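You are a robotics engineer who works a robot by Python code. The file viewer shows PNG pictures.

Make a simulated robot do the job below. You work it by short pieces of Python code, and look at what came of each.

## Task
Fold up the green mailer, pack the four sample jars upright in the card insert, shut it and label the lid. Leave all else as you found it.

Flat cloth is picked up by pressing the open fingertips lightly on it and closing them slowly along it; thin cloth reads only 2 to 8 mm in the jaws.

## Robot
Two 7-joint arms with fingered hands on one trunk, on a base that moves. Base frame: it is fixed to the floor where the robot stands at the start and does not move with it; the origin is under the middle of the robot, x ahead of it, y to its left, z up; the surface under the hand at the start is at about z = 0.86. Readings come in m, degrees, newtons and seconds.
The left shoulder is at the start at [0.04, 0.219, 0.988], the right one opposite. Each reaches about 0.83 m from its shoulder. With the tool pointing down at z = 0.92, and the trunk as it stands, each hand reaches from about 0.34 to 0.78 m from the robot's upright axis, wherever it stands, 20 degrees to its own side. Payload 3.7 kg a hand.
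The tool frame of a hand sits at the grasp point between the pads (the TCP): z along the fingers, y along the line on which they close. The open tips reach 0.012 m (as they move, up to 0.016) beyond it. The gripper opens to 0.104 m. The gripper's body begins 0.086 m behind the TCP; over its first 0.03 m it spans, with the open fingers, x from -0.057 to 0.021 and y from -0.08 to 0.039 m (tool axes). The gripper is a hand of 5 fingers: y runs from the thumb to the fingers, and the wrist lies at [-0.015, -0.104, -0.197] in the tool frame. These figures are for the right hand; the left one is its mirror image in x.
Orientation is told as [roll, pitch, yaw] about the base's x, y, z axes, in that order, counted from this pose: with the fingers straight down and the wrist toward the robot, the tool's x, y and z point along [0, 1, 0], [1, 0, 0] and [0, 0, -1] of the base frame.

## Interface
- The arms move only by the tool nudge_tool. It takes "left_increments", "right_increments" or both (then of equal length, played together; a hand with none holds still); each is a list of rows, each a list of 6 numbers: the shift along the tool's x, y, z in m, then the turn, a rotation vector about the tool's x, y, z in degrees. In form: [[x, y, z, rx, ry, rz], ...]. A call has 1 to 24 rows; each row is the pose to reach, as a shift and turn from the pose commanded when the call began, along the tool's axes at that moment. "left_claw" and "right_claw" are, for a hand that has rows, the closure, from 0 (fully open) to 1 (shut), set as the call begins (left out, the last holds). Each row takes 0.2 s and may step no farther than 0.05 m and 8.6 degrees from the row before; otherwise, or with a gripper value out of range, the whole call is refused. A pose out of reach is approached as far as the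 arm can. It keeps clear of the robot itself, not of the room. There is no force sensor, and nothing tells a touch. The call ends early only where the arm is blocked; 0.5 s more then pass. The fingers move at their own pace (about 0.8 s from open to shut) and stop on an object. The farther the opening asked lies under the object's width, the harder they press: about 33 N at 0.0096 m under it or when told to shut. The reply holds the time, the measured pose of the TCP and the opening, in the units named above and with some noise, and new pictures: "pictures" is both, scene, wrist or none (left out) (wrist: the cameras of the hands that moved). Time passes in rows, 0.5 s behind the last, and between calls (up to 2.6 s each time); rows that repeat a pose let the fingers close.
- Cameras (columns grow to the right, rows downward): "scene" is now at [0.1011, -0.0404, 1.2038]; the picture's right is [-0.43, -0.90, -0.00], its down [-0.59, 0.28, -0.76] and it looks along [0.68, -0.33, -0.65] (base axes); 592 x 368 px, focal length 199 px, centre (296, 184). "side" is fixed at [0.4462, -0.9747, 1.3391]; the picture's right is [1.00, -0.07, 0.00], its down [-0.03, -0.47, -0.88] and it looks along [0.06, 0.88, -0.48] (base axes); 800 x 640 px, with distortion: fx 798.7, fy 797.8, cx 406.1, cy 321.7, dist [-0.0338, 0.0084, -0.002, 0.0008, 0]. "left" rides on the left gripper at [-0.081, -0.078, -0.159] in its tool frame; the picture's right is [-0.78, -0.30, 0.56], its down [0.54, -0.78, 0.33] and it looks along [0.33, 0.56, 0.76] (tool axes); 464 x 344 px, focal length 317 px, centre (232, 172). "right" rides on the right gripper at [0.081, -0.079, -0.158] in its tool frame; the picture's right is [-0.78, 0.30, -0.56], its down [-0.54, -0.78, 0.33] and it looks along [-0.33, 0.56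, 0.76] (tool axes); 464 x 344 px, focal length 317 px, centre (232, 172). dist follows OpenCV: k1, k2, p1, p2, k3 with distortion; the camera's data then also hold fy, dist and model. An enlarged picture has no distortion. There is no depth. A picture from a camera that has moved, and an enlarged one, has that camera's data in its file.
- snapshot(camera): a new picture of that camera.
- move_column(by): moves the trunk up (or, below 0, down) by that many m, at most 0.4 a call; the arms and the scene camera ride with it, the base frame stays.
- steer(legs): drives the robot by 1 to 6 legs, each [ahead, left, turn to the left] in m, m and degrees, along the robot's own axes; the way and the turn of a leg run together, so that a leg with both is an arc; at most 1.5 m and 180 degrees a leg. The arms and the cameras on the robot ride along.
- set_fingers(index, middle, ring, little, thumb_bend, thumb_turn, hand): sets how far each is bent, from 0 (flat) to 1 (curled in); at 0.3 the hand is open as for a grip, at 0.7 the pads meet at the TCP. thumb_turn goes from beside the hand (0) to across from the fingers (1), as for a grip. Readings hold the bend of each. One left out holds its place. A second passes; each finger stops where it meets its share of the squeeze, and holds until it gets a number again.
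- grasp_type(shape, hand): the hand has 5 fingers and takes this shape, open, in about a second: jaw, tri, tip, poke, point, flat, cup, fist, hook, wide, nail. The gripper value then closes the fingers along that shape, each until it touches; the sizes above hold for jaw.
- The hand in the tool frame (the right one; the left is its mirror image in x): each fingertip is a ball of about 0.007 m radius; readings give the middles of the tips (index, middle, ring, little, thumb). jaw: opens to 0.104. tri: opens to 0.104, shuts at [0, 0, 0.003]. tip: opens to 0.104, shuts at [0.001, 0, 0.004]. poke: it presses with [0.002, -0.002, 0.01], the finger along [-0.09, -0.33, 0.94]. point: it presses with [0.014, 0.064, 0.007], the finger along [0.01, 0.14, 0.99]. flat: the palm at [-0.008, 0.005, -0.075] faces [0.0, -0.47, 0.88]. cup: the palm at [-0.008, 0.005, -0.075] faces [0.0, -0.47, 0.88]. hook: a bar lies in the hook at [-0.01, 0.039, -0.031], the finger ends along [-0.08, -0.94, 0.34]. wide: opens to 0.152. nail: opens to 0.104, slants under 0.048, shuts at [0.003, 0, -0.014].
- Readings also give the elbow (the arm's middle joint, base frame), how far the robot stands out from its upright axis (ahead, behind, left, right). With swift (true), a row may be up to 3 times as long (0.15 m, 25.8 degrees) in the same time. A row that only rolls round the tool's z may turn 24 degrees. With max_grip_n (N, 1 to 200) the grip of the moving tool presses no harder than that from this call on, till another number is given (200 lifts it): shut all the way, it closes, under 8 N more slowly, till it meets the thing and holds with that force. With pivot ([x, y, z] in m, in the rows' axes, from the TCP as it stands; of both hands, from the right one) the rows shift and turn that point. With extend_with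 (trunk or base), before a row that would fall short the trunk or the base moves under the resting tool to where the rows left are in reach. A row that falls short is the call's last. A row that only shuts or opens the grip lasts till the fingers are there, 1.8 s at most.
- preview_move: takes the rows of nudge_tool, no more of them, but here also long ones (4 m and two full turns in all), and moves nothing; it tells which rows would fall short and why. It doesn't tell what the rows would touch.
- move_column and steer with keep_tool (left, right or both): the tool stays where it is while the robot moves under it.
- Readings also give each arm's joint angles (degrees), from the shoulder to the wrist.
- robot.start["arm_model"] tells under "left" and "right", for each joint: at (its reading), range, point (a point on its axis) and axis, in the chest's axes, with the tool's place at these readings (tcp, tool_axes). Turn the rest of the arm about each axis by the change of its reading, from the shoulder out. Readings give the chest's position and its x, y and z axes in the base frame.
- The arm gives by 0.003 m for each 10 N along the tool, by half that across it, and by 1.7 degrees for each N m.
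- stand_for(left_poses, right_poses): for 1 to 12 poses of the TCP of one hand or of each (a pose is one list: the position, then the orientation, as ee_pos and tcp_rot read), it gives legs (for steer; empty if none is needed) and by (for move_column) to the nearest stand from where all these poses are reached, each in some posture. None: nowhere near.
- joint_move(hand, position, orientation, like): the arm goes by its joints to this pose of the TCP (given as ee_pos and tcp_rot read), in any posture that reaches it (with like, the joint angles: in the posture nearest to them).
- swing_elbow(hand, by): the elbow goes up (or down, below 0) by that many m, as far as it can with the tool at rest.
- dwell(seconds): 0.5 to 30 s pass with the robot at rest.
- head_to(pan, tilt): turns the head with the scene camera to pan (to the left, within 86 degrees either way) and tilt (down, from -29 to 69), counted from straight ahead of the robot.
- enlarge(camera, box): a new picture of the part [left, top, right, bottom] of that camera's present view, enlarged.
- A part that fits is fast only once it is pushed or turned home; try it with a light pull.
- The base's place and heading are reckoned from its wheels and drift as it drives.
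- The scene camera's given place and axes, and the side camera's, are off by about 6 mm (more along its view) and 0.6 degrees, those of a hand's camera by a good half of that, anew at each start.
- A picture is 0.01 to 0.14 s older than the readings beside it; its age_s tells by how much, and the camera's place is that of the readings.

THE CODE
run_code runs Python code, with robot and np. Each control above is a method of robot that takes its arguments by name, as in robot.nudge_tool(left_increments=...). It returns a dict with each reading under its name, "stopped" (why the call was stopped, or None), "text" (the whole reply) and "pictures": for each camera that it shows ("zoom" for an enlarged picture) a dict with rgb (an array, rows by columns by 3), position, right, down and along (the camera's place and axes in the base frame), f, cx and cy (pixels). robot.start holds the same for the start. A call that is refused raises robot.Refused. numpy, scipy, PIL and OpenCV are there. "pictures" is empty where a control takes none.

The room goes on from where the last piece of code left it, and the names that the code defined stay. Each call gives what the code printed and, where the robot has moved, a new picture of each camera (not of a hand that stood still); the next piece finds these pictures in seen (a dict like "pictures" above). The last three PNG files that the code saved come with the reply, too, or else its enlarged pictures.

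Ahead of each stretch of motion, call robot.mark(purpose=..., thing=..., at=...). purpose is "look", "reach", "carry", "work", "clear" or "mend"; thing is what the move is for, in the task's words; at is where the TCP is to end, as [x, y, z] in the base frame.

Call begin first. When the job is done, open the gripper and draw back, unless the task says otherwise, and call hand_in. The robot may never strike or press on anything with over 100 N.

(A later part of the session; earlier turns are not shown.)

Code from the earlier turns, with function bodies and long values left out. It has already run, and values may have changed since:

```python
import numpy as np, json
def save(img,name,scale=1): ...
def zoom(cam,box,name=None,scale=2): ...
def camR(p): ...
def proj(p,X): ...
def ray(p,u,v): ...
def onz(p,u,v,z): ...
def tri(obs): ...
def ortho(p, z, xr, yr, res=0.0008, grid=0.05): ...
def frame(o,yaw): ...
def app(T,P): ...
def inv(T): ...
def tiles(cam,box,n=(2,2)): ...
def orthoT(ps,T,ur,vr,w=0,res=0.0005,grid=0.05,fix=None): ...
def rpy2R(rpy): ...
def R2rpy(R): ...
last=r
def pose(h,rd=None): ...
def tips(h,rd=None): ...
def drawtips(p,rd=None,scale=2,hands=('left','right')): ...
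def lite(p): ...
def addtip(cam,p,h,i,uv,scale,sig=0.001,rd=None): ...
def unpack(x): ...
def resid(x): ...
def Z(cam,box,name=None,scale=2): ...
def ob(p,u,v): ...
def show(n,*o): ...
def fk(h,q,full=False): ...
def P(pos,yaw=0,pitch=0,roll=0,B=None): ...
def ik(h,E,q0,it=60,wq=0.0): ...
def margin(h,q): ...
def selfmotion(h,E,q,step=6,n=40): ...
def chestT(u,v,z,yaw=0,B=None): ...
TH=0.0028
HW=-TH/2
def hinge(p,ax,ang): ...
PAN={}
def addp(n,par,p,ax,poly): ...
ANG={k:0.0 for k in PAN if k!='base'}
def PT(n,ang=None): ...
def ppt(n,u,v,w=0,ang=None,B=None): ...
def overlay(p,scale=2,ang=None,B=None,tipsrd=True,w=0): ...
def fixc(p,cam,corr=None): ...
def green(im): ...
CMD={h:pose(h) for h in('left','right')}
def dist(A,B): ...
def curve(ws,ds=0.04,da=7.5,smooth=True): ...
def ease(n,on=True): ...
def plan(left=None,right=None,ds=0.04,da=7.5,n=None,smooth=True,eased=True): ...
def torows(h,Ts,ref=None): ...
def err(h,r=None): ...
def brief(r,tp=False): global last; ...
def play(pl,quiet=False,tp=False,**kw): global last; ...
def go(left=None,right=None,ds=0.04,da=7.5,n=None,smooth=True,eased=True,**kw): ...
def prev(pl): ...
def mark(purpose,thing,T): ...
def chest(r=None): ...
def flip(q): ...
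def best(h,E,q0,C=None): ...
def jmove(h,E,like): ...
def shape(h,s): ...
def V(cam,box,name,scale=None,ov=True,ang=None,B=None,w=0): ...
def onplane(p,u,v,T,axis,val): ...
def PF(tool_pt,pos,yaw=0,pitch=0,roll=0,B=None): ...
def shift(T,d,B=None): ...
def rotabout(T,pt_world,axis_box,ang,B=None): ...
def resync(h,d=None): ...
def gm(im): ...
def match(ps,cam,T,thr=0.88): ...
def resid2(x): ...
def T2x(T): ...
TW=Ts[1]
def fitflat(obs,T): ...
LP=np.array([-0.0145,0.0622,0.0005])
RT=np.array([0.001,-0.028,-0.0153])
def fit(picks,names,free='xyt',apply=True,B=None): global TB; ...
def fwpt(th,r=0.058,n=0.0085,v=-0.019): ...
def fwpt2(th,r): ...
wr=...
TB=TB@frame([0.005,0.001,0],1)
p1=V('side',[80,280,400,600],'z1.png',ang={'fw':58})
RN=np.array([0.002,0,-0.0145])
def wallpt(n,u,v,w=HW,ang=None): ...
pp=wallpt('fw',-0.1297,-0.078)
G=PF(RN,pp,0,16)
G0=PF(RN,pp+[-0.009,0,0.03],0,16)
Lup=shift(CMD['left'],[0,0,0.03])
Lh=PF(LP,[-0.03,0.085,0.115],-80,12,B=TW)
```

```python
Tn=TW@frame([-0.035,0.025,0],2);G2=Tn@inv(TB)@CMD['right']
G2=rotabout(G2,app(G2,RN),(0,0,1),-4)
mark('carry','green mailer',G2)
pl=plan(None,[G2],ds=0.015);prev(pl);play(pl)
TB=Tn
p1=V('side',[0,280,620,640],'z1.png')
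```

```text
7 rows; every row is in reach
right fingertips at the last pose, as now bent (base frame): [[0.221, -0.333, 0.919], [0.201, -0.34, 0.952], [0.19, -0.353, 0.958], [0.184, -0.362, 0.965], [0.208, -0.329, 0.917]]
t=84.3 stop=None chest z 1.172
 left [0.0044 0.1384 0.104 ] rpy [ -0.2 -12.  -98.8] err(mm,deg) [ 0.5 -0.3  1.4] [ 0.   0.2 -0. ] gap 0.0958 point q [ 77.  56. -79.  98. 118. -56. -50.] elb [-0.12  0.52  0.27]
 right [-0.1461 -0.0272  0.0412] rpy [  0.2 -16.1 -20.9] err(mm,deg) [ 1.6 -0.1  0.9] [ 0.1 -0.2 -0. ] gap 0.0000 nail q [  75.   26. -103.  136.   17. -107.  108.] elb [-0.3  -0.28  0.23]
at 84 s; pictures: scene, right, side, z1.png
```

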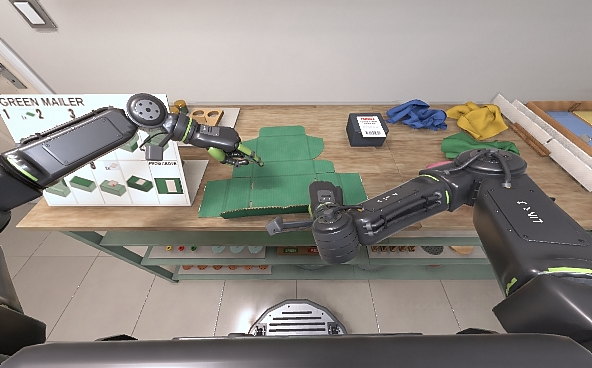

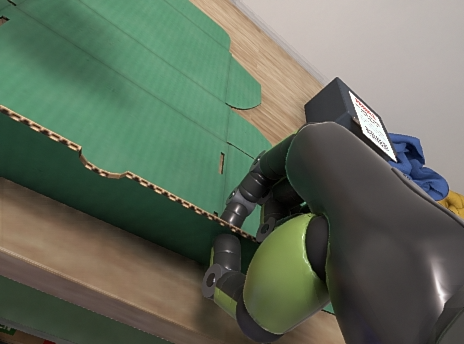

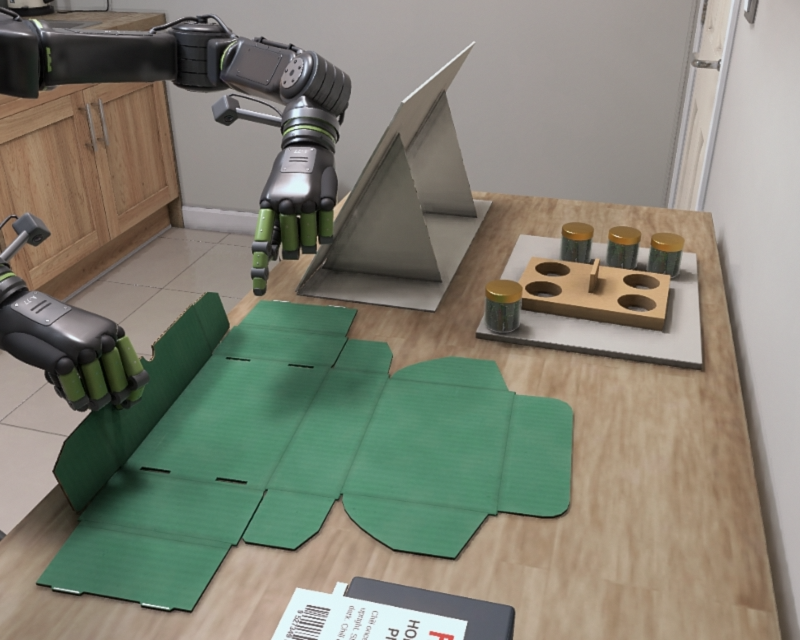

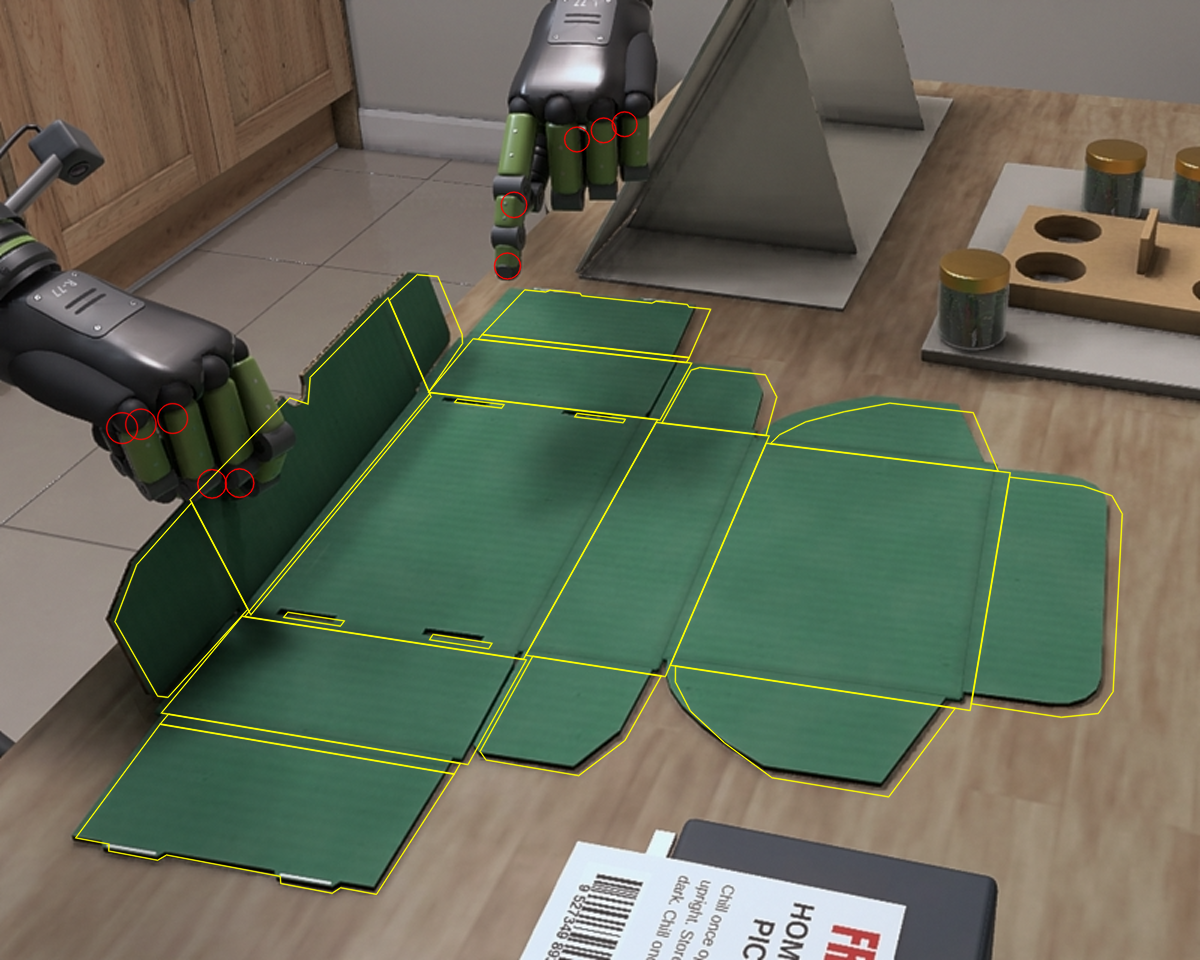

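```python
S=CMD['right'].copy()
R1=shift(S,[-0.004,0,0.012]);R2=shift(S,[-0.005,-0.005,0.045]);R3=P([0.05,-0.23,0.075],55,0)
mark('clear','green mailer front wall',R2)
play({'right':[S,S]},right_claw=0.6,max_grip_n=200,quiet=True)
mark('reach','green mailer back wall',R3)
go(right=[R1,R2,P([-0.03,-0.15,0.10],25,8),R3],ds=0.035)
r=robot.grasp_type(shape='point',hand='right')
r=robot.set_fingers(index=0.0,hand='right');brief(r,True)
p1=V('side',[0,280,620,640],'z1.png')
```

```text
t=89.3 stop=None chest z 1.173
 left [0.0149 0.1219 0.1035] rpy [ -0.2 -12.  -82. ] err(mm,deg) [ 2.  -0.3  0.9] [-0.   0.2 -0. ] gap 0.0958 point q [ 77.  56. -79.  98. 118. -55. -50.] elb [-0.22  0.45  0.27]
 right [ 0.0469 -0.2288  0.0764] rpy [-0.1  0.1 54.9] err(mm,deg) [-3.1  1.2  1.4] [-0.1 -0.  -0.1] gap 0.0420 nail q [ 88.  55. -93.  95. 101. -50. -22.] elb [-0.24 -0.49  0.3 ]
t=92.2 stop=None chest z 1.173
 left [0.0149 0.1217 0.1036] rpy [ -0.2 -12.  -82. ] err(mm,deg) [ 1.9 -0.4  1. ] [-0.   0.2 -0. ] gap 0.0958 point q [ 77.  56. -79.  98. 118. -55. -50.] elb [-0.22  0.45  0.27]
    bend [0.29, 1.0, 1.0, 1.0, 0.98, 0.87] tips(tool) [[-0.0142, 0.0617, -0.0001], [0.0099, -0.0074, -0.0573], [0.0247, -0.0099, -0.0625], [0.0368, -0.0092, -0.0665], [-0.0179, 0.0298, -0.0265]]
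    tips(box) [[0.0092, 0.06, 0.1166], [0.0222, 0.1421, 0.1581], [0.0364, 0.1476, 0.1626], [0.0483, 0.1495, 0.1666], [0.0005, 0.0959, 0.1358]]
 right [ 0.0468 -0.2287  0.0764] rpy [-0.1  0.1 54.9] err(mm,deg) [-3.2  1.3  1.4] [-0.1 -0.  -0.1] gap 0.0377 fingers q [ 88.  55. -93.  95. 101. -50. -22.] elb [-0.24 -0.49  0.3 ]
    bend [0.14, 1.0, 1.0, 1.0, 0.98, 0.87] tips(tool) [[0.0104, 0.0793, -0.0077], [-0.01, -0.0073, -0.0577], [-0.0249, -0.0094, -0.0615], [-0.0368, -0.0096, -0.0661], [0.0175, 0.0301, -0.0266]]
    tips(box) [[0.0839, -0.1579, 0.0839], [0.0508, -0.2403, 0.1341], [0.0618, -0.2506, 0.138], [0.0714, -0.2576, 0.1426], [0.0498, -0.194, 0.1029]]
at 92 s; pictures: scene, right, side, z1.png
```

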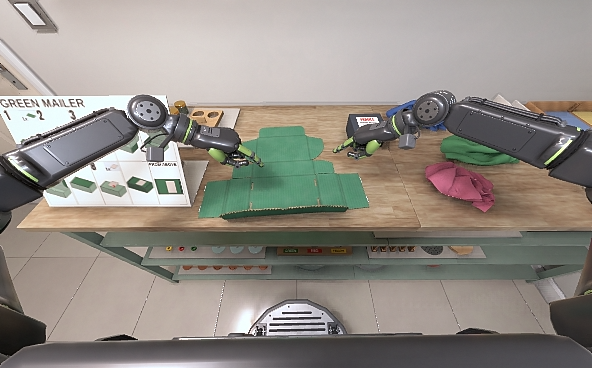

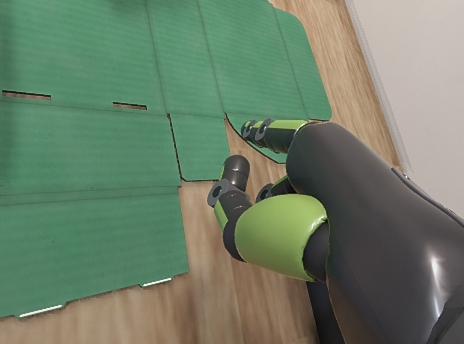

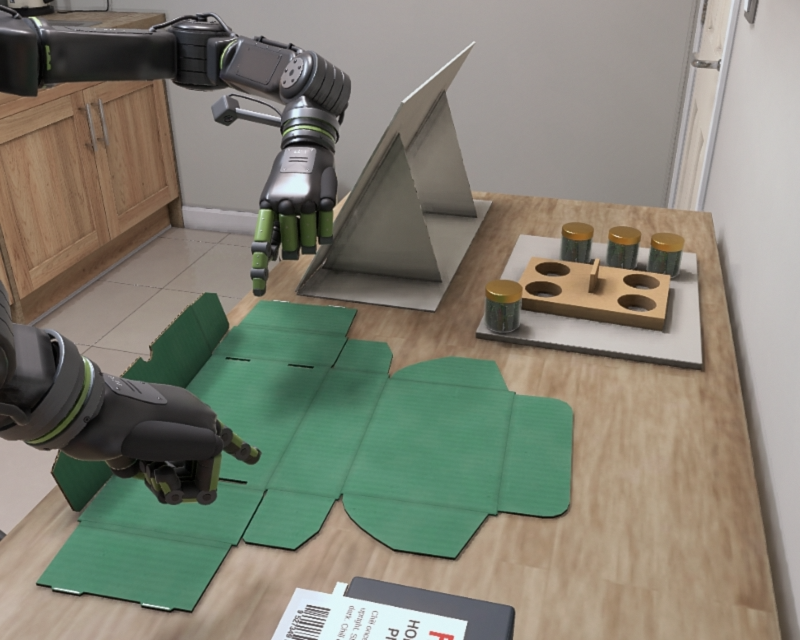

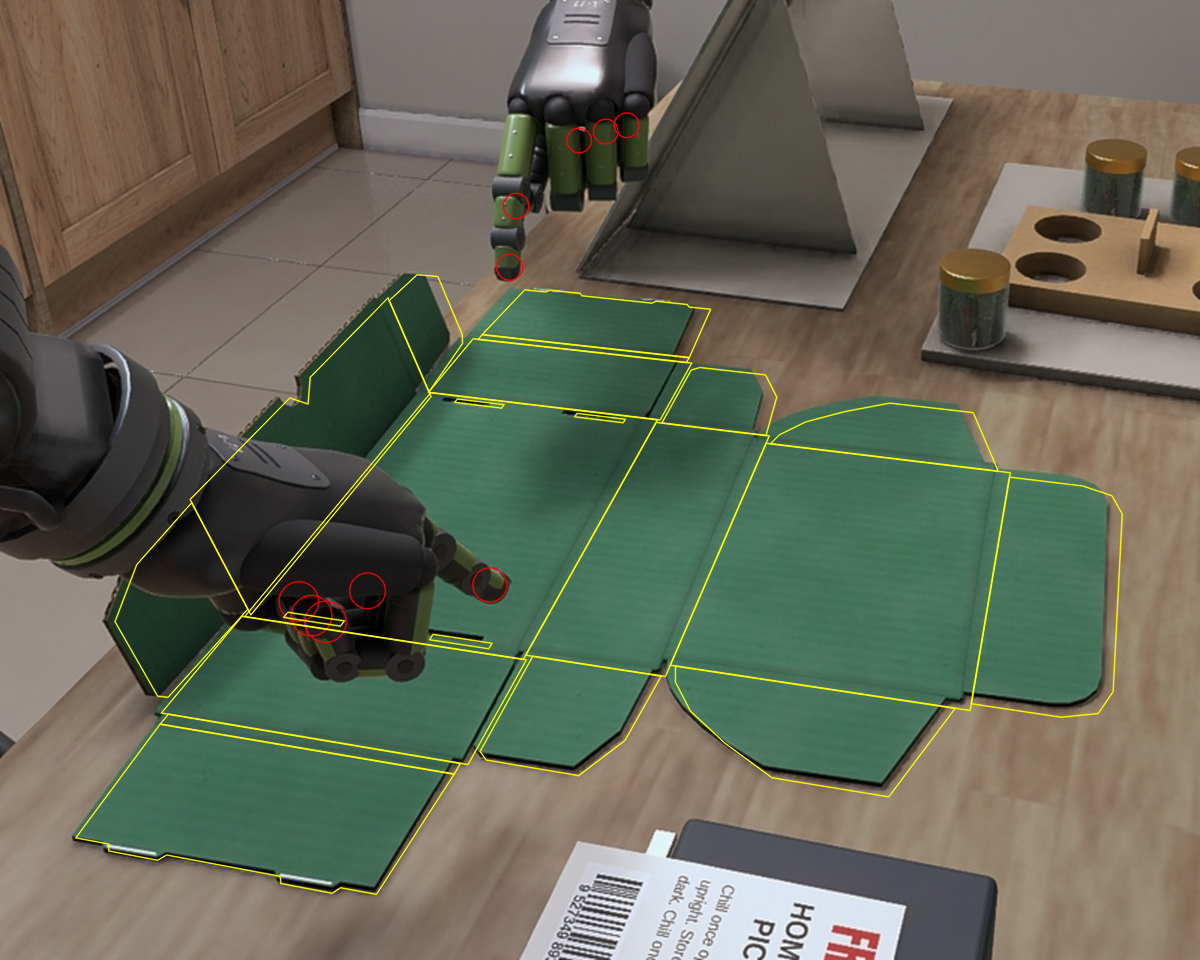

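```python
fit([(p1,281,609,'base',-.0528,-.1001,0),(p1,484,637,'base',.0528,-.1001,0),(p1,427,629,'base',.0229,-.1001,0),(p1,72,835,'iwR',-.0659,-.2493,0),(p1,374,886,'iwR',.0659,-.2493,0),(p1,881,781,'lfR',.2523,-.1561,0),(p1,957,404,'lfL',.2523,.1561,0),(p1,692,307,'iwL',.0659,.2493,0),(p1,107,622,'feR',-.1217,-.1726,0),(p1,430,275,'feL',-.1217,.1726,0),(p1,282,397,'fw',-.1397,-.011,0)][2:],['fw'],'xyt')
pa=V('scene',[320,95,420,170],'z1.png',ov='t')
pb=V('right',[170,90,340,300],'z2.png',ov='t')
pc=V('side',[100,380,280,520],'z3.png',ov='t')
```

```text
base {'x': np.float64(-0.0071), 'y': np.float64(0.0015), 't': np.float64(1.1884)} in TW [-0.0421  0.0263  3.1884] {'fw': 76.1} res mm [-1.1  0.1 -0.2  0.5  0.3  0.5  0.3  0.9 -0.1  0.2  1.1 -1.4  1.7 -0.9 -3.6 -0.7 -0.1 -0.6]
at 92 s; pictures: z1.png, z2.png, z3.png
```

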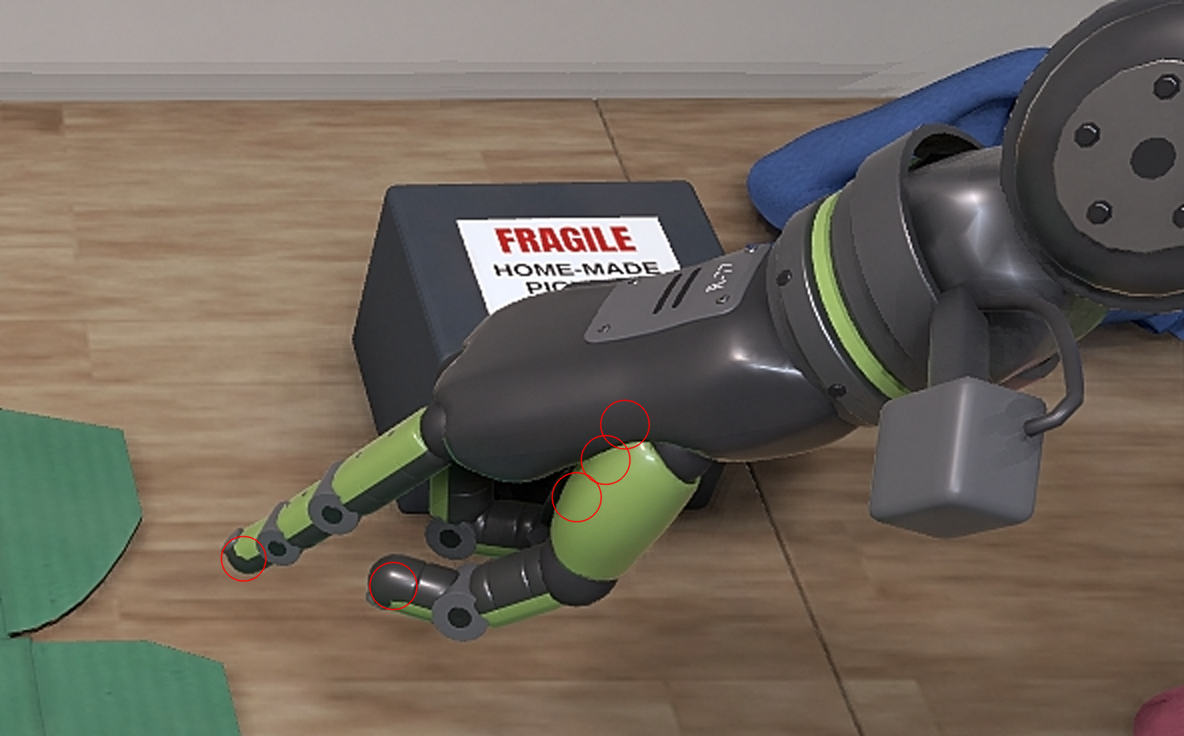

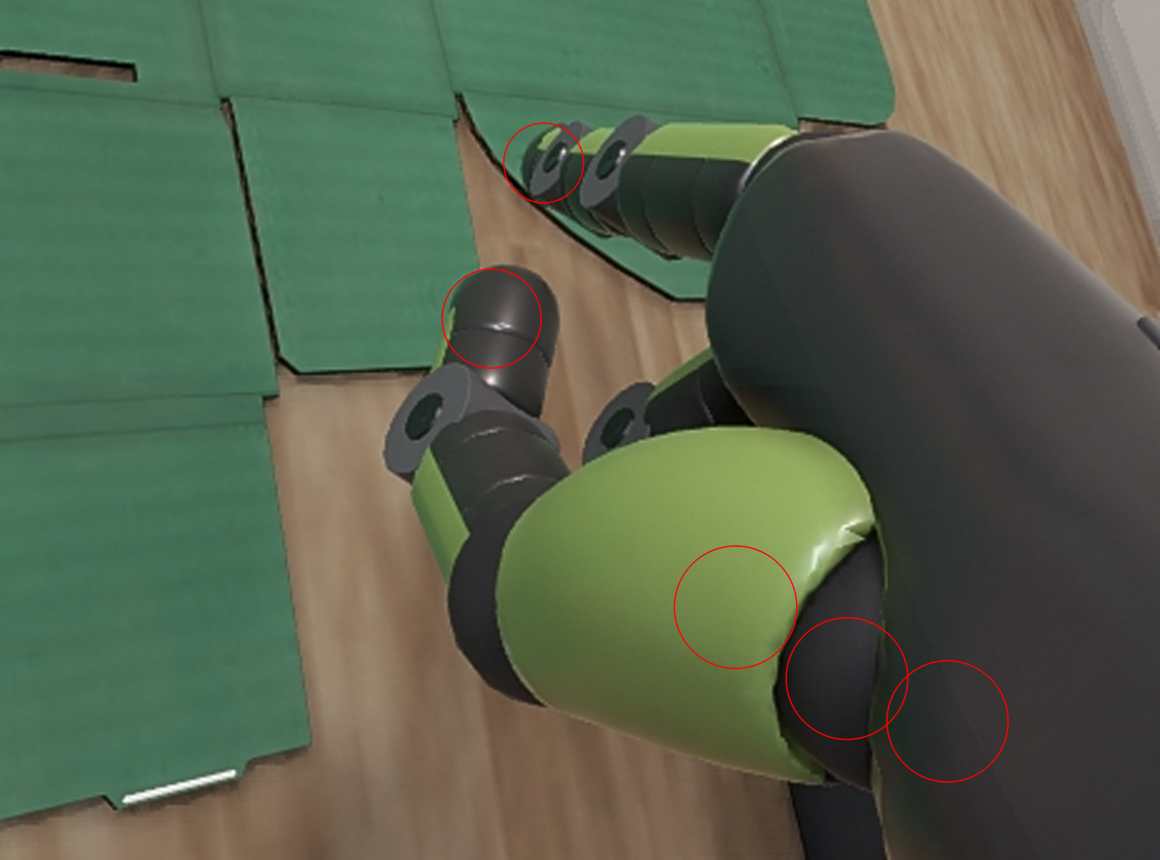

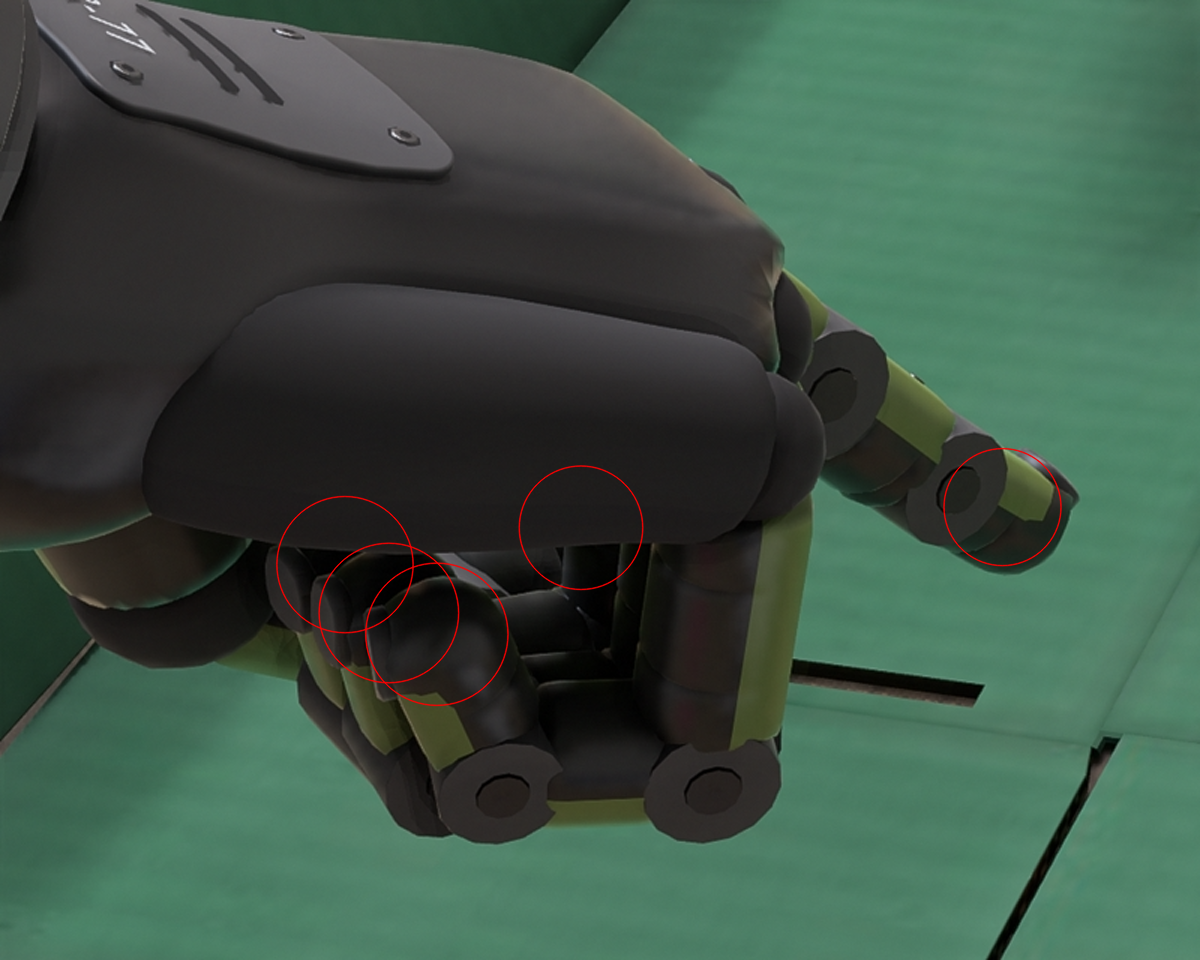

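```python
Tr=pose('right');Ti=inv(Tr)
def tt(n,*o):
    X,e=tri(o);print(n,np.round(app(Ti,X),4),e)
tt('thumb IP cap',ob(pa,460,618),ob(pb,422,416))
tt('thumb MCP',ob(pa,575,568),ob(pb,540,600))
tt('idx PIP cap',ob(pa,331,513),ob(pb,610,159))
tt('idx DIP cap',ob(pa,277,549),ob(pb,553,155))
tt('mid PIP cap',ob(pa,449,538),ob(pb,617,428))
tt('idx MCP',ob(pa,447,428),ob(pc,745,325))
tt('idx tip',ob(pa,245,552),ob(pc,1012,516))
print('little PIP',onplane(pc,714,790,Tr,0,-0.054),'DIP',onplane(pc,502,795,Tr,0,-0.05),'MCP',onplane(pc,755,445,Tr,0,-0.047))
print('thumb base',onplane(pa,672,445,Tr,0,0.003),'flange',onplane(pa,835,310,Tr,0,-0.015),'cam',onplane(pa,957,455,Tr,0,0.085))
print('lengths px: flange r',0.5*np.linalg.norm(onplane(pa,822,195,Tr,0,-0.015)-onplane(pa,900,395,Tr,0,-0.015)))
```

```text
thumb IP cap [ 0.0235  0.0077 -0.0302] [0.0003, 0.0003]
thumb MCP [ 0.0111 -0.0163 -0.0514] [0.0001, 0.0001]
idx PIP cap [ 0.0161  0.0537 -0.0426] [0.0001, 0.0001]
idx DIP cap [ 0.0157  0.0677 -0.0218] [0.0003, 0.0003]
mid PIP cap [-0.0039  0.0226 -0.0324] [0.0001, 0.0001]
idx MCP [-0.0118  0.0364 -0.0649] [0.003, 0.003]
idx tip [ 0.008   0.0796 -0.0079] [0.0004, 0.0004]
little PIP [-0.054   0.0086 -0.0466] DIP [-0.05   -0.0112 -0.055 ] MCP [-0.047   0.0216 -0.0788]
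thumb base [ 0.003  -0.0274 -0.0944] flange [-0.015  -0.0498 -0.134 ] cam [ 0.085  -0.0857 -0.1756]
lengths px: flange r 0.02852044764783731
at 92 s; pictures: none, as the robot has not moved
```

```python
from scipy.optimize import brentq
MCP=np.array([[0.008,0.028,-0.080],[-0.011,0.031,-0.078],[-0.030,0.027,-0.079],[-0.047,0.021,-0.079]])
LNK=[(0.045,0.025,0.018),(0.046,0.025,0.018),(0.044,0.024,0.017),(0.035,0.021,0.016)]
def chain(b,t,L,sg,c=0.7):
    d=np.hypot(*(t-b)[1:])
    def tipv(q):
        a=np.cumsum([0,-sg*q,-sg*c*q]);return np.cumsum(np.array(L)[:,None]*np.c_[np.sin(a),np.cos(a)],0)
    f=lambda q:np.linalg.norm(tipv(q)[-1])-d
    q=0 if f(0)<=0 else (2.0 if f(2.0)>0 else brentq(f,0,2.0))
    p=tipv(q);rot=np.arctan2(*(t-b)[1:])-np.arctan2(*p[-1]);c_,s_=np.cos(rot),np.sin(rot)
    p=np.c_[p[:,0]*c_+p[:,1]*s_,-p[:,0]*s_+p[:,1]*c_];fr=np.cumsum(L)/sum(L)
    J=np.c_[b[0]+(t[0]-b[0])*fr,b[1:]+p];J[-1]=t;return np.vstack([b,J])
def handpts(h,ft):
    ft=np.array(ft,float).copy()
    if h=='left': ft[:,0]*=-1
    caps=[]
    for i,n in enumerate(['index','middle','ring','little']):
        J=chain(MCP[i],ft[i],LNK[i],1)
        caps+=[(n+'1',J[0],J[1],0.009),(n+'2',J[1],J[2],0.008),(n+'3',J[2],J[3],0.007),('palm',MCP[i]+[0,-0.008,-0.004],np.array([-0.015+(MCP[i][0]+0.02)*0.55,-0.04,-0.115]),0.015)]
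    b=np.array([0.003,-0.03,-0.092]);J=chain(b,ft[4],(0.044,0.031,0.022),-1,1.0)
    if ft[4][2]<-0.008 and ft[4][1]<0 and ft[4][2]>-0.02: J[1]=[0,ft[4][1]-0.025,-0.049];J[2]=[-0.002,ft[4][1]-0.0215,-0.022]
    caps+=[('thumb1',J[0],J[1],0.014),('thumb2',J[1],J[2],0.009),('thumb3',J[2],J[3],0.008)]
    caps+=[('flange',np.array([-0.015,-0.058,-0.138]),np.array([-0.015,-0.075,-0.16]),0.031),('wrist',np.array([-0.015,-0.104,-0.197]),np.array([-0.015,-0.1,-0.192]),0.046),('cam',np.array([0.085,-0.085,-0.172]),np.array([0.085,-0.086,-0.174]),0.02),('cam',np.array([0.085,-0.085,-0.172]),np.array([0,-0.075,-0.16]),0.007)]
    P_=[];R_=[];N_=[]
    for n,a,b,r in caps:
        k=max(2,int(np.linalg.norm(b-a)/0.004)+1)
        for t in np.linspace(0,1,k): P_.append(a+(b-a)*t);R_.append(r);N_.append(n)
    P_=np.array(P_)
    if h=='left': P_[:,0]*=-1
    return P_,np.array(R_),np.array(N_)
def polyd(xy,poly):
    a=poly;b=np.roll(poly,-1,0);ab=b-a
    t=np.clip(((xy[:,None]-a)*ab).sum(2)/(ab*ab).sum(1),0,1);d=np.linalg.norm(xy[:,None]-a-t[...,None]*ab,axis=2).min(1)
    cr=((a[:,1]>xy[:,1:2])!=(b[:,1]>xy[:,1:2]))&(xy[:,:1]<ab[:,0]*(xy[:,1:2]-a[:,1])/(ab[:,1]+1e-12)+a[:,0])
    return np.where(cr.sum(1)%2==1,0,d)
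OBST={'disp':([0.171,-0.34,-0.01],[0.281,-0.22,0.072]),'label':([0.134,-0.317,0.069],[0.252,-0.238,0.074]),'tray':([0.170,0.247,-0.01],[0.44,0.53,0.005]),'table':([-0.15,-1.5,-0.05],[0.47,0.9,-0.003]),'wall':([0.47,-2,-1],[0.6,2,2])}
JARS=[(0.1976,0.2721),(0.271,0.487),(0.335,0.485),(0.392,0.476)]
def envd(X):
    W=app(inv(TW),X);out={}
    for n,(lo,hi) in OBST.items(): out[n]=np.linalg.norm(np.maximum(0,np.maximum(np.array(lo)-W,W-np.array(hi))),axis=1)
    for i,j in enumerate(JARS):
        if j is not None: out['jar%d'%(i+1)]=np.hypot(np.maximum(0,np.hypot(W[:,0]-j[0],W[:,1]-j[1])-0.022),np.maximum(0,W[:,2]-0.057))
    out['card']=np.hypot(polyd(W[:,[0,2]],np.array([(-0.088,-0.003),(0.064,0.266),(0.107,-0.003)])),np.maximum(0,0.298-W[:,1]))
    return out
def clear(h,T,ft=None,ang=None,B=None,thr=0.004,arm=None,other=None,skip=()):
    Pp,R_,N_=handpts(h,last[h+'_fingertips'] if ft is None else ft);X=app(T,Pp)
    if arm is not None:
        pts=app(chest(),fk(h,arm,True)[1]);t=np.linspace(0,1,25)[:,None]
        X=np.vstack([X,pts[3]+(pts[5]-pts[3])*t,pts[1]+(pts[3]-pts[1])*t]);R_=np.r_[R_,np.linspace(0.055,0.04,25),np.full(25,0.06)];N_=np.r_[N_,['forearm']*25,['upper']*25]
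    ds=envd(X)
    for n,d in PAN.items():
        L=app(inv((TB if B is None else B)@PT(n,ang)),X);ds[n]=np.hypot(polyd(L[:,:2],d['poly']),np.maximum(0,abs(L[:,2]-HW)-TH/2))
    if other is not None:
        h2,T2,ft2=other;P2,R2,_=handpts(h2,last[h2+'_fingertips'] if ft2 is None else ft2)
        ds['HAND']=(np.linalg.norm(X[:,None]-app(T2,P2)[None],axis=2)-R2).min(1)
    res=[]
    for n,d in ds.items():
        d=d-R_
        if n in skip: continue
        th=thr if n in PAN or n=='table' else max(thr,0.012)
        if d.min()<th:
            res.append(n+':'+','.join('%s%+.0f'%(m,1000*d[N_==m].min()) for m in dict.fromkeys(N_[d<th])))
    return '; '.join(res)
RX=np.array([0.009,0.0793,-0.0077])
def lidang(th,d=0.018):
    M=(th if th<25 else 25+0.364*(th-25))+9*np.cos(np.radians(th))
    return M*d/(d+0.068)/0.92-3*np.cos(np.radians(th))
q=np.array(last['right_joint angles']);C=inv(chest())
for yaw0 in(70,80):
  print('yaw',yaw0)
  for th in(20,35,50,65,80,95,110,125,140):
    a={'bw':th,'lid':lidang(th)};s=np.clip((th-20)/70,0,1)
    n=0.0085+0.012*(1-s)
    pt=app(PT('lid',a),[0.157,-0.108+0.022*s,HW-n])
    T=PF(RX,pt,yaw0+(95-yaw0)*s,15)
    q,e=ik('right',C@T,q)
    print(th,np.round(pt,3),'ik%.3f'%e,np.round(q[3]),clear('right',T,ang=a,arm=q))
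```

```text
yaw 70
20 [ 0.16  -0.108  0.01 ] ik0.000 51.0 label:palm+9; beR:thumb2+2,thumb3-2; lfR:index2-5,index3-1
35 [ 0.152 -0.103  0.035] ik0.000 48.0 beR:thumb3+2; lfR:index1-1,index2-8,index3-2
50 [ 0.138 -0.099  0.057] ik0.000 47.0 lfR:index1-6,index2-8,index3-2,middle1+1
65 [ 0.118 -0.094  0.073] ik0.000 49.0 lid:index3+2; lfR:index1-9,index2-7,index3-1,palm+1,middle1+2
80 [ 0.094 -0.089  0.083] ik0.000 52.0 lid:index2+2,index3+0; lfR:index1+0,index2+0,index3+1,palm+1,thumb3+2
95 [ 0.069 -0.086  0.085] ik0.000 57.0 lid:index2+3,index3-1; lfR:index2+3,index3+2,thumb3+1
110 [ 0.046 -0.086  0.082] ik0.000 66.0 lid:index3-1; lfR:index3+4,thumb3+2
125 [ 0.025 -0.086  0.072] ik0.000 73.0 lid:index3-1; lfR:thumb3+3
140 [ 0.007 -0.086  0.057] ik0.000 78.0 lid:index3-0
yaw 80
20 [ 0.16  -0.108  0.01 ] ik0.000 23.0 disp:palm+11; label:palm+6,flange-4; lfR:index1+2,index2-6,index3-0
35 [ 0.152 -0.103  0.035] ik0.000 26.0 lfR:index1-4,index2-8,index3-1
50 [ 0.138 -0.099  0.057] ik0.000 33.0 lfR:index1-9,index2-8,index3-1,middle1-1,palm+2
65 [ 0.118 -0.094  0.073] ik0.000 41.0 lid:index3+2; lfR:index1-9,index2-5,index3+0,palm-0
80 [ 0.094 -0.089  0.083] ik0.000 49.0 lid:index2+3,index3+0; lfR:index1+1,index2+1,index3+1,palm+2,thumb3+3
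95 [ 0.069 -0.086  0.085] ik0.000 57.0 lid:index2+3,index3-1; lfR:index2+3,index3+2,thumb3+1
110 [ 0.046 -0.086  0.082] ik0.000 66.0 lid:index3-1; lfR:index3+4,thumb3+2
125 [ 0.025 -0.086  0.072] ik0.000 73.0 lid:index3-1; lfR:thumb3+3
140 [ 0.007 -0.086  0.057] ik0.000 78.0 lid:index3-0
at 92 s; pictures: none, as the robot has not moved
```

```python
ql=np.array(last['left_joint angles'])
for u_,yaw,p_ in[(-0.015,-55,12),(-0.02,-62,12),(-0.03,-70,12),(-0.04,-75,12)]:
    T=PF(LP,[u_,-0.02,0.005],yaw,p_);q,e=ik('left',C@T,ql)
    for th in(100,110): print(u_,yaw,th,'ik%.3f'%e,clear('left',T,ang={'bw':th,'lid':lidang(th)},arm=q))
top=wallpt('fw',-0.1397,0.03,0);print(top)
T=PF(LP,top+[0.002,0,0.0067],-84,12);print(clear('left',T,thr=0.006))
```

```text
-0.015 -55 100 ik0.000 table:index3+1; base:index3-2
-0.015 -55 110 ik0.000 table:index3+1; base:index3-2
-0.02 -62 100 ik0.000 table:index3+1; base:index3-2
-0.02 -62 110 ik0.000 table:index3+1; base:index3-2
-0.03 -70 100 ik0.000 table:index3+1; base:index3-2
-0.03 -70 110 ik0.000 table:index3+1; base:index3-2
-0.04 -75 100 ik0.000 table:index3+1; base:index3-2
-0.04 -75 110 ik0.000 table:index3+1; base:index3-2
[-0.0867  0.03    0.0649]
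fw:index3+0
at 92 s; pictures: none, as the robot has not moved
```

```python
resync('left',[1.5,-0.4,1.0]);resync('right',[-3,1.2,1.4])
def toppt(th,beta,v=0.03,press=0.001):
    t=np.radians(th);b=np.radians(beta);rr=0.0068-press
    return [-0.0717-0.068*np.cos(t)+0.0014*np.sin(t)+rr*np.sin(b),v,HW+0.068*np.sin(t)+0.0014*np.cos(t)+rr*np.cos(b)]
La=PF(LP,np.array(toppt(75,25))+[0.002,0,0.012],-84,12)
Rh=PF(RX,[0.152,-0.15,0.075],70,12)
mark('reach','green mailer front wall',La)
go([La],[Rh],ds=0.025,quiet=True)
wl=[PF(LP,toppt(th,b),-84,12) for th,b in((75,25),(70,26),(63,28),(55,30),(48,33),(44,35))]
mark('work','green mailer: tip the blank',wl[-1])
play({'left':wl},tp=True)
p1=V('side',[0,280,620,640],'z1.png')
```

```text
t=95.7 stop=None chest z 1.171
 left [-0.1101  0.0902  0.0401] rpy [ -0.2 -11.9 -83.7] err(mm,deg) [-1.8 -1.9  0.9] [0.1 0.2 0.3] gap 0.0000 point q [ 68.  67. -86. 127.  99. -38. -34.] elb [-0.26  0.49  0.26]
    bend [0.28, 1.0, 1.0, 1.0, 0.98, 0.87] tips(tool) [[-0.0141, 0.0632, -0.0005], [0.0099, -0.0074, -0.0573], [0.0247, -0.0099, -0.0625], [0.0368, -0.0092, -0.0665], [-0.0179, 0.0298, -0.0265]]
    tips(box) [[-0.1173, 0.0273, 0.0537], [-0.1021, 0.1103, 0.0946], [-0.0878, 0.1154, 0.0991], [-0.0758, 0.1168, 0.1031], [-0.1252, 0.0647, 0.0722]]
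 right [ 0.1367 -0.225   0.0511] rpy [  0.2 -12.   69.8] err(mm,deg) [ 2.2 -0.6  0.1] [ 0.1  0.2 -0.1] gap 0.0525 fingers q [ 76.  38. -80.  58. 125. -61. -69.] elb [-0.19 -0.42  0.25]
    bend [0.0, 1.0, 1.0, 1.0, 0.98, 0.87] tips(tool) [[0.0117, 0.0987, -0.0266], [-0.01, -0.0073, -0.0577], [-0.0249, -0.0094, -0.0615], [-0.0368, -0.0096, -0.0661], [0.0175, 0.0301, -0.0266]]
    tips(box) [[0.1572, -0.1356, 0.0977], [0.1397, -0.2465, 0.106], [0.1527, -0.2543, 0.1092], [0.1635, -0.2595, 0.1136], [0.1286, -0.1966, 0.0834]]
at 96 s; pictures: scene, right, left, side, z1.png
```

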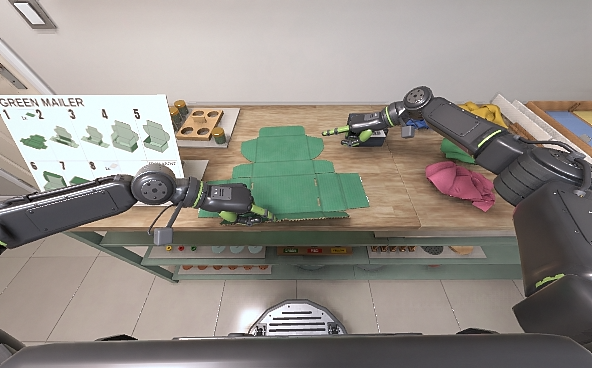

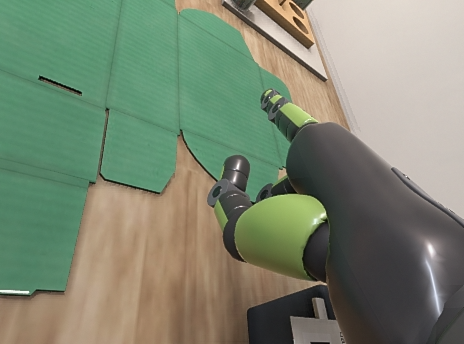

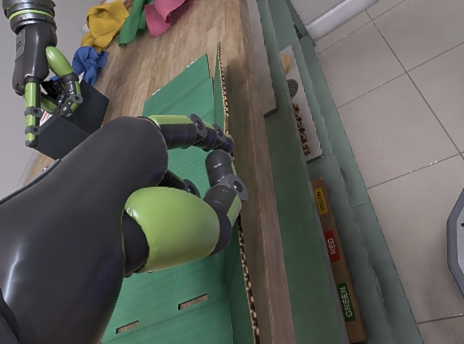

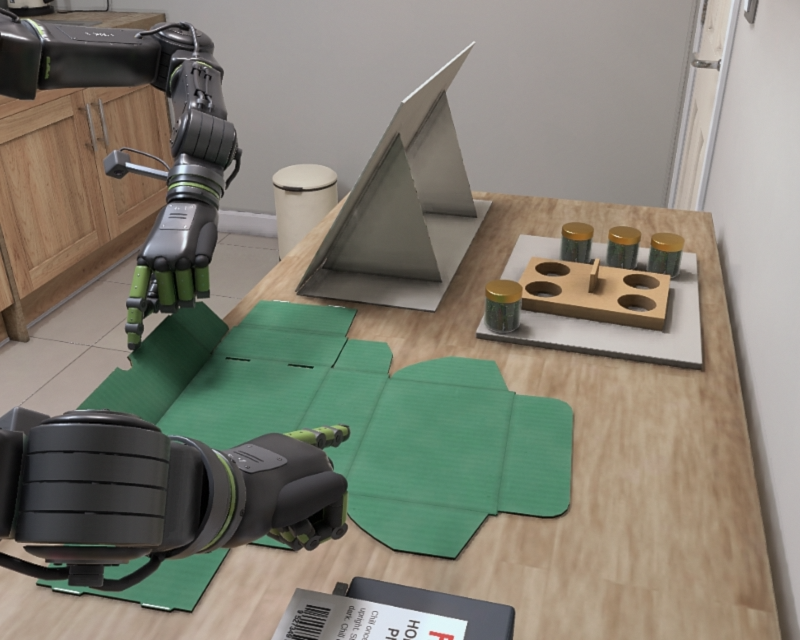

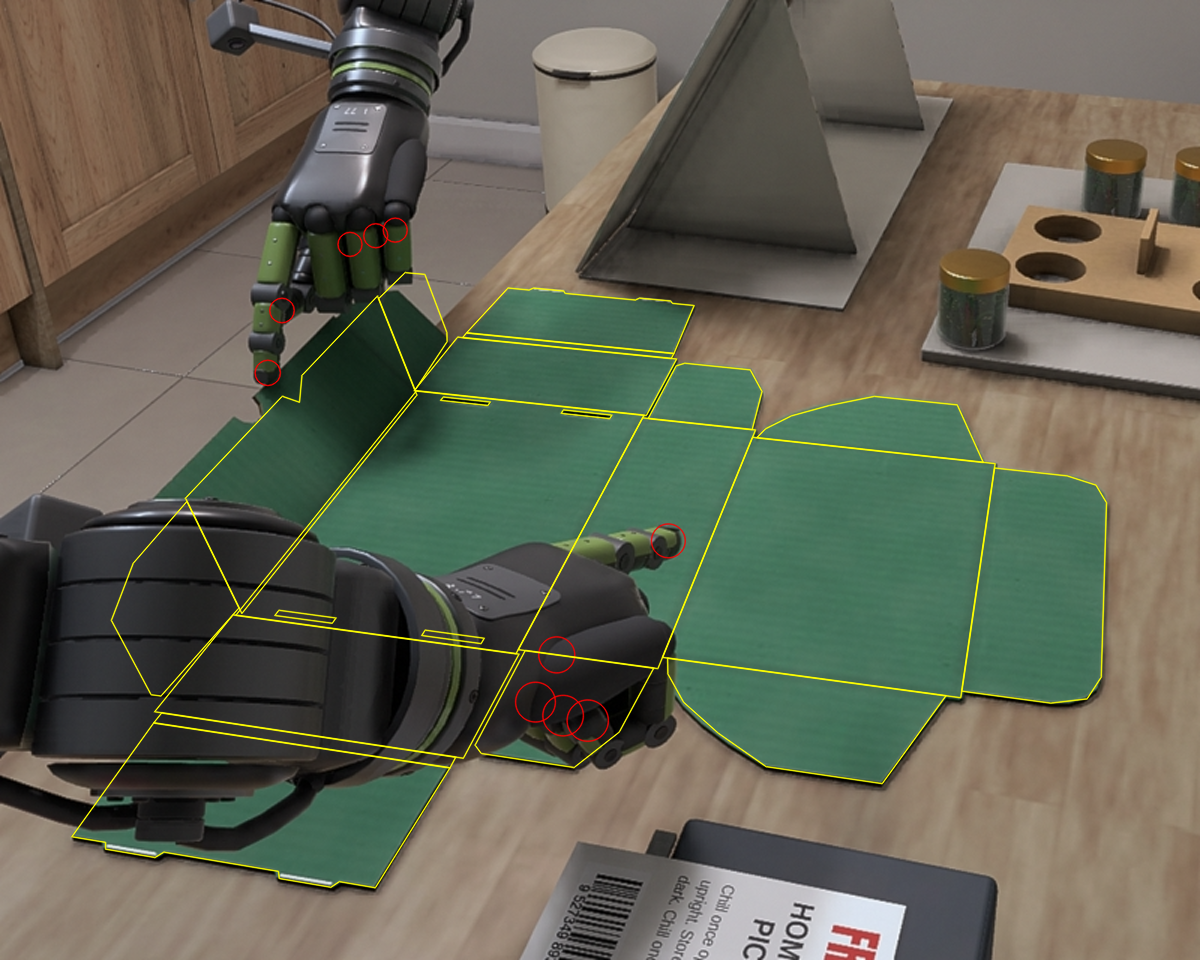

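```python
wl=[PF(LP,toppt(th,b,press=pr),-84+dy,12) for th,b,pr,dy in((52,31,0.0,0),(63,28,-0.002,0),(74,22,-0.006,0),(78,12,-0.016,4),(80,5,-0.03,10))]
mark('mend','green mailer front wall',wl[-1])
play({'left':wl},tp=True)
p1=V('side',[60,280,300,460],'z1.png')
```

```text
t=97.9 stop=None chest z 1.170
 left [-0.0833  0.0925  0.0891] rpy [ -0.2 -11.8 -74.1] err(mm,deg) [-1.5 -0.1 -0.9] [ 0.1  0.2 -0.1] gap 0.0960 point q [ 78.  68. -86. 129.  94. -39. -16.] elb [-0.26  0.49  0.28]
    bend [0.29, 1.0, 1.0, 1.0, 0.98, 0.87] tips(tool) [[-0.014, 0.062, 0.0001], [0.0099, -0.0074, -0.0573], [0.0247, -0.0099, -0.0625], [0.0368, -0.0092, -0.0665], [-0.0179, 0.0298, -0.0265]]
    tips(box) [[-0.0801, 0.0303, 0.1017], [-0.0788, 0.1135, 0.1436], [-0.0655, 0.1209, 0.1482], [-0.0539, 0.1244, 0.1522], [-0.0939, 0.0648, 0.1212]]
 right [ 0.136  -0.2257  0.0504] rpy [  0.2 -12.   69.8] err(mm,deg) [ 1.5 -1.3 -0.6] [ 0.1  0.2 -0.1] gap 0.0525 fingers q [ 76.  39. -80.  58. 125. -61. -68.] elb [-0.19 -0.42  0.25]
    bend [0.0, 1.0, 1.0, 1.0, 0.98, 0.87] tips(tool) [[0.0117, 0.0987, -0.0266], [-0.01, -0.0073, -0.0577], [-0.0249, -0.0094, -0.0615], [-0.0368, -0.0096, -0.0661], [0.0175, 0.0301, -0.0266]]
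    tips(box) [[0.1565, -0.1363, 0.097], [0.1389, -0.2472, 0.1053], [0.152, -0.255, 0.1085], [0.1628, -0.2602, 0.1129], [0.1279, -0.1973, 0.0827]]
at 98 s; pictures: scene, left, side, z1.png
```

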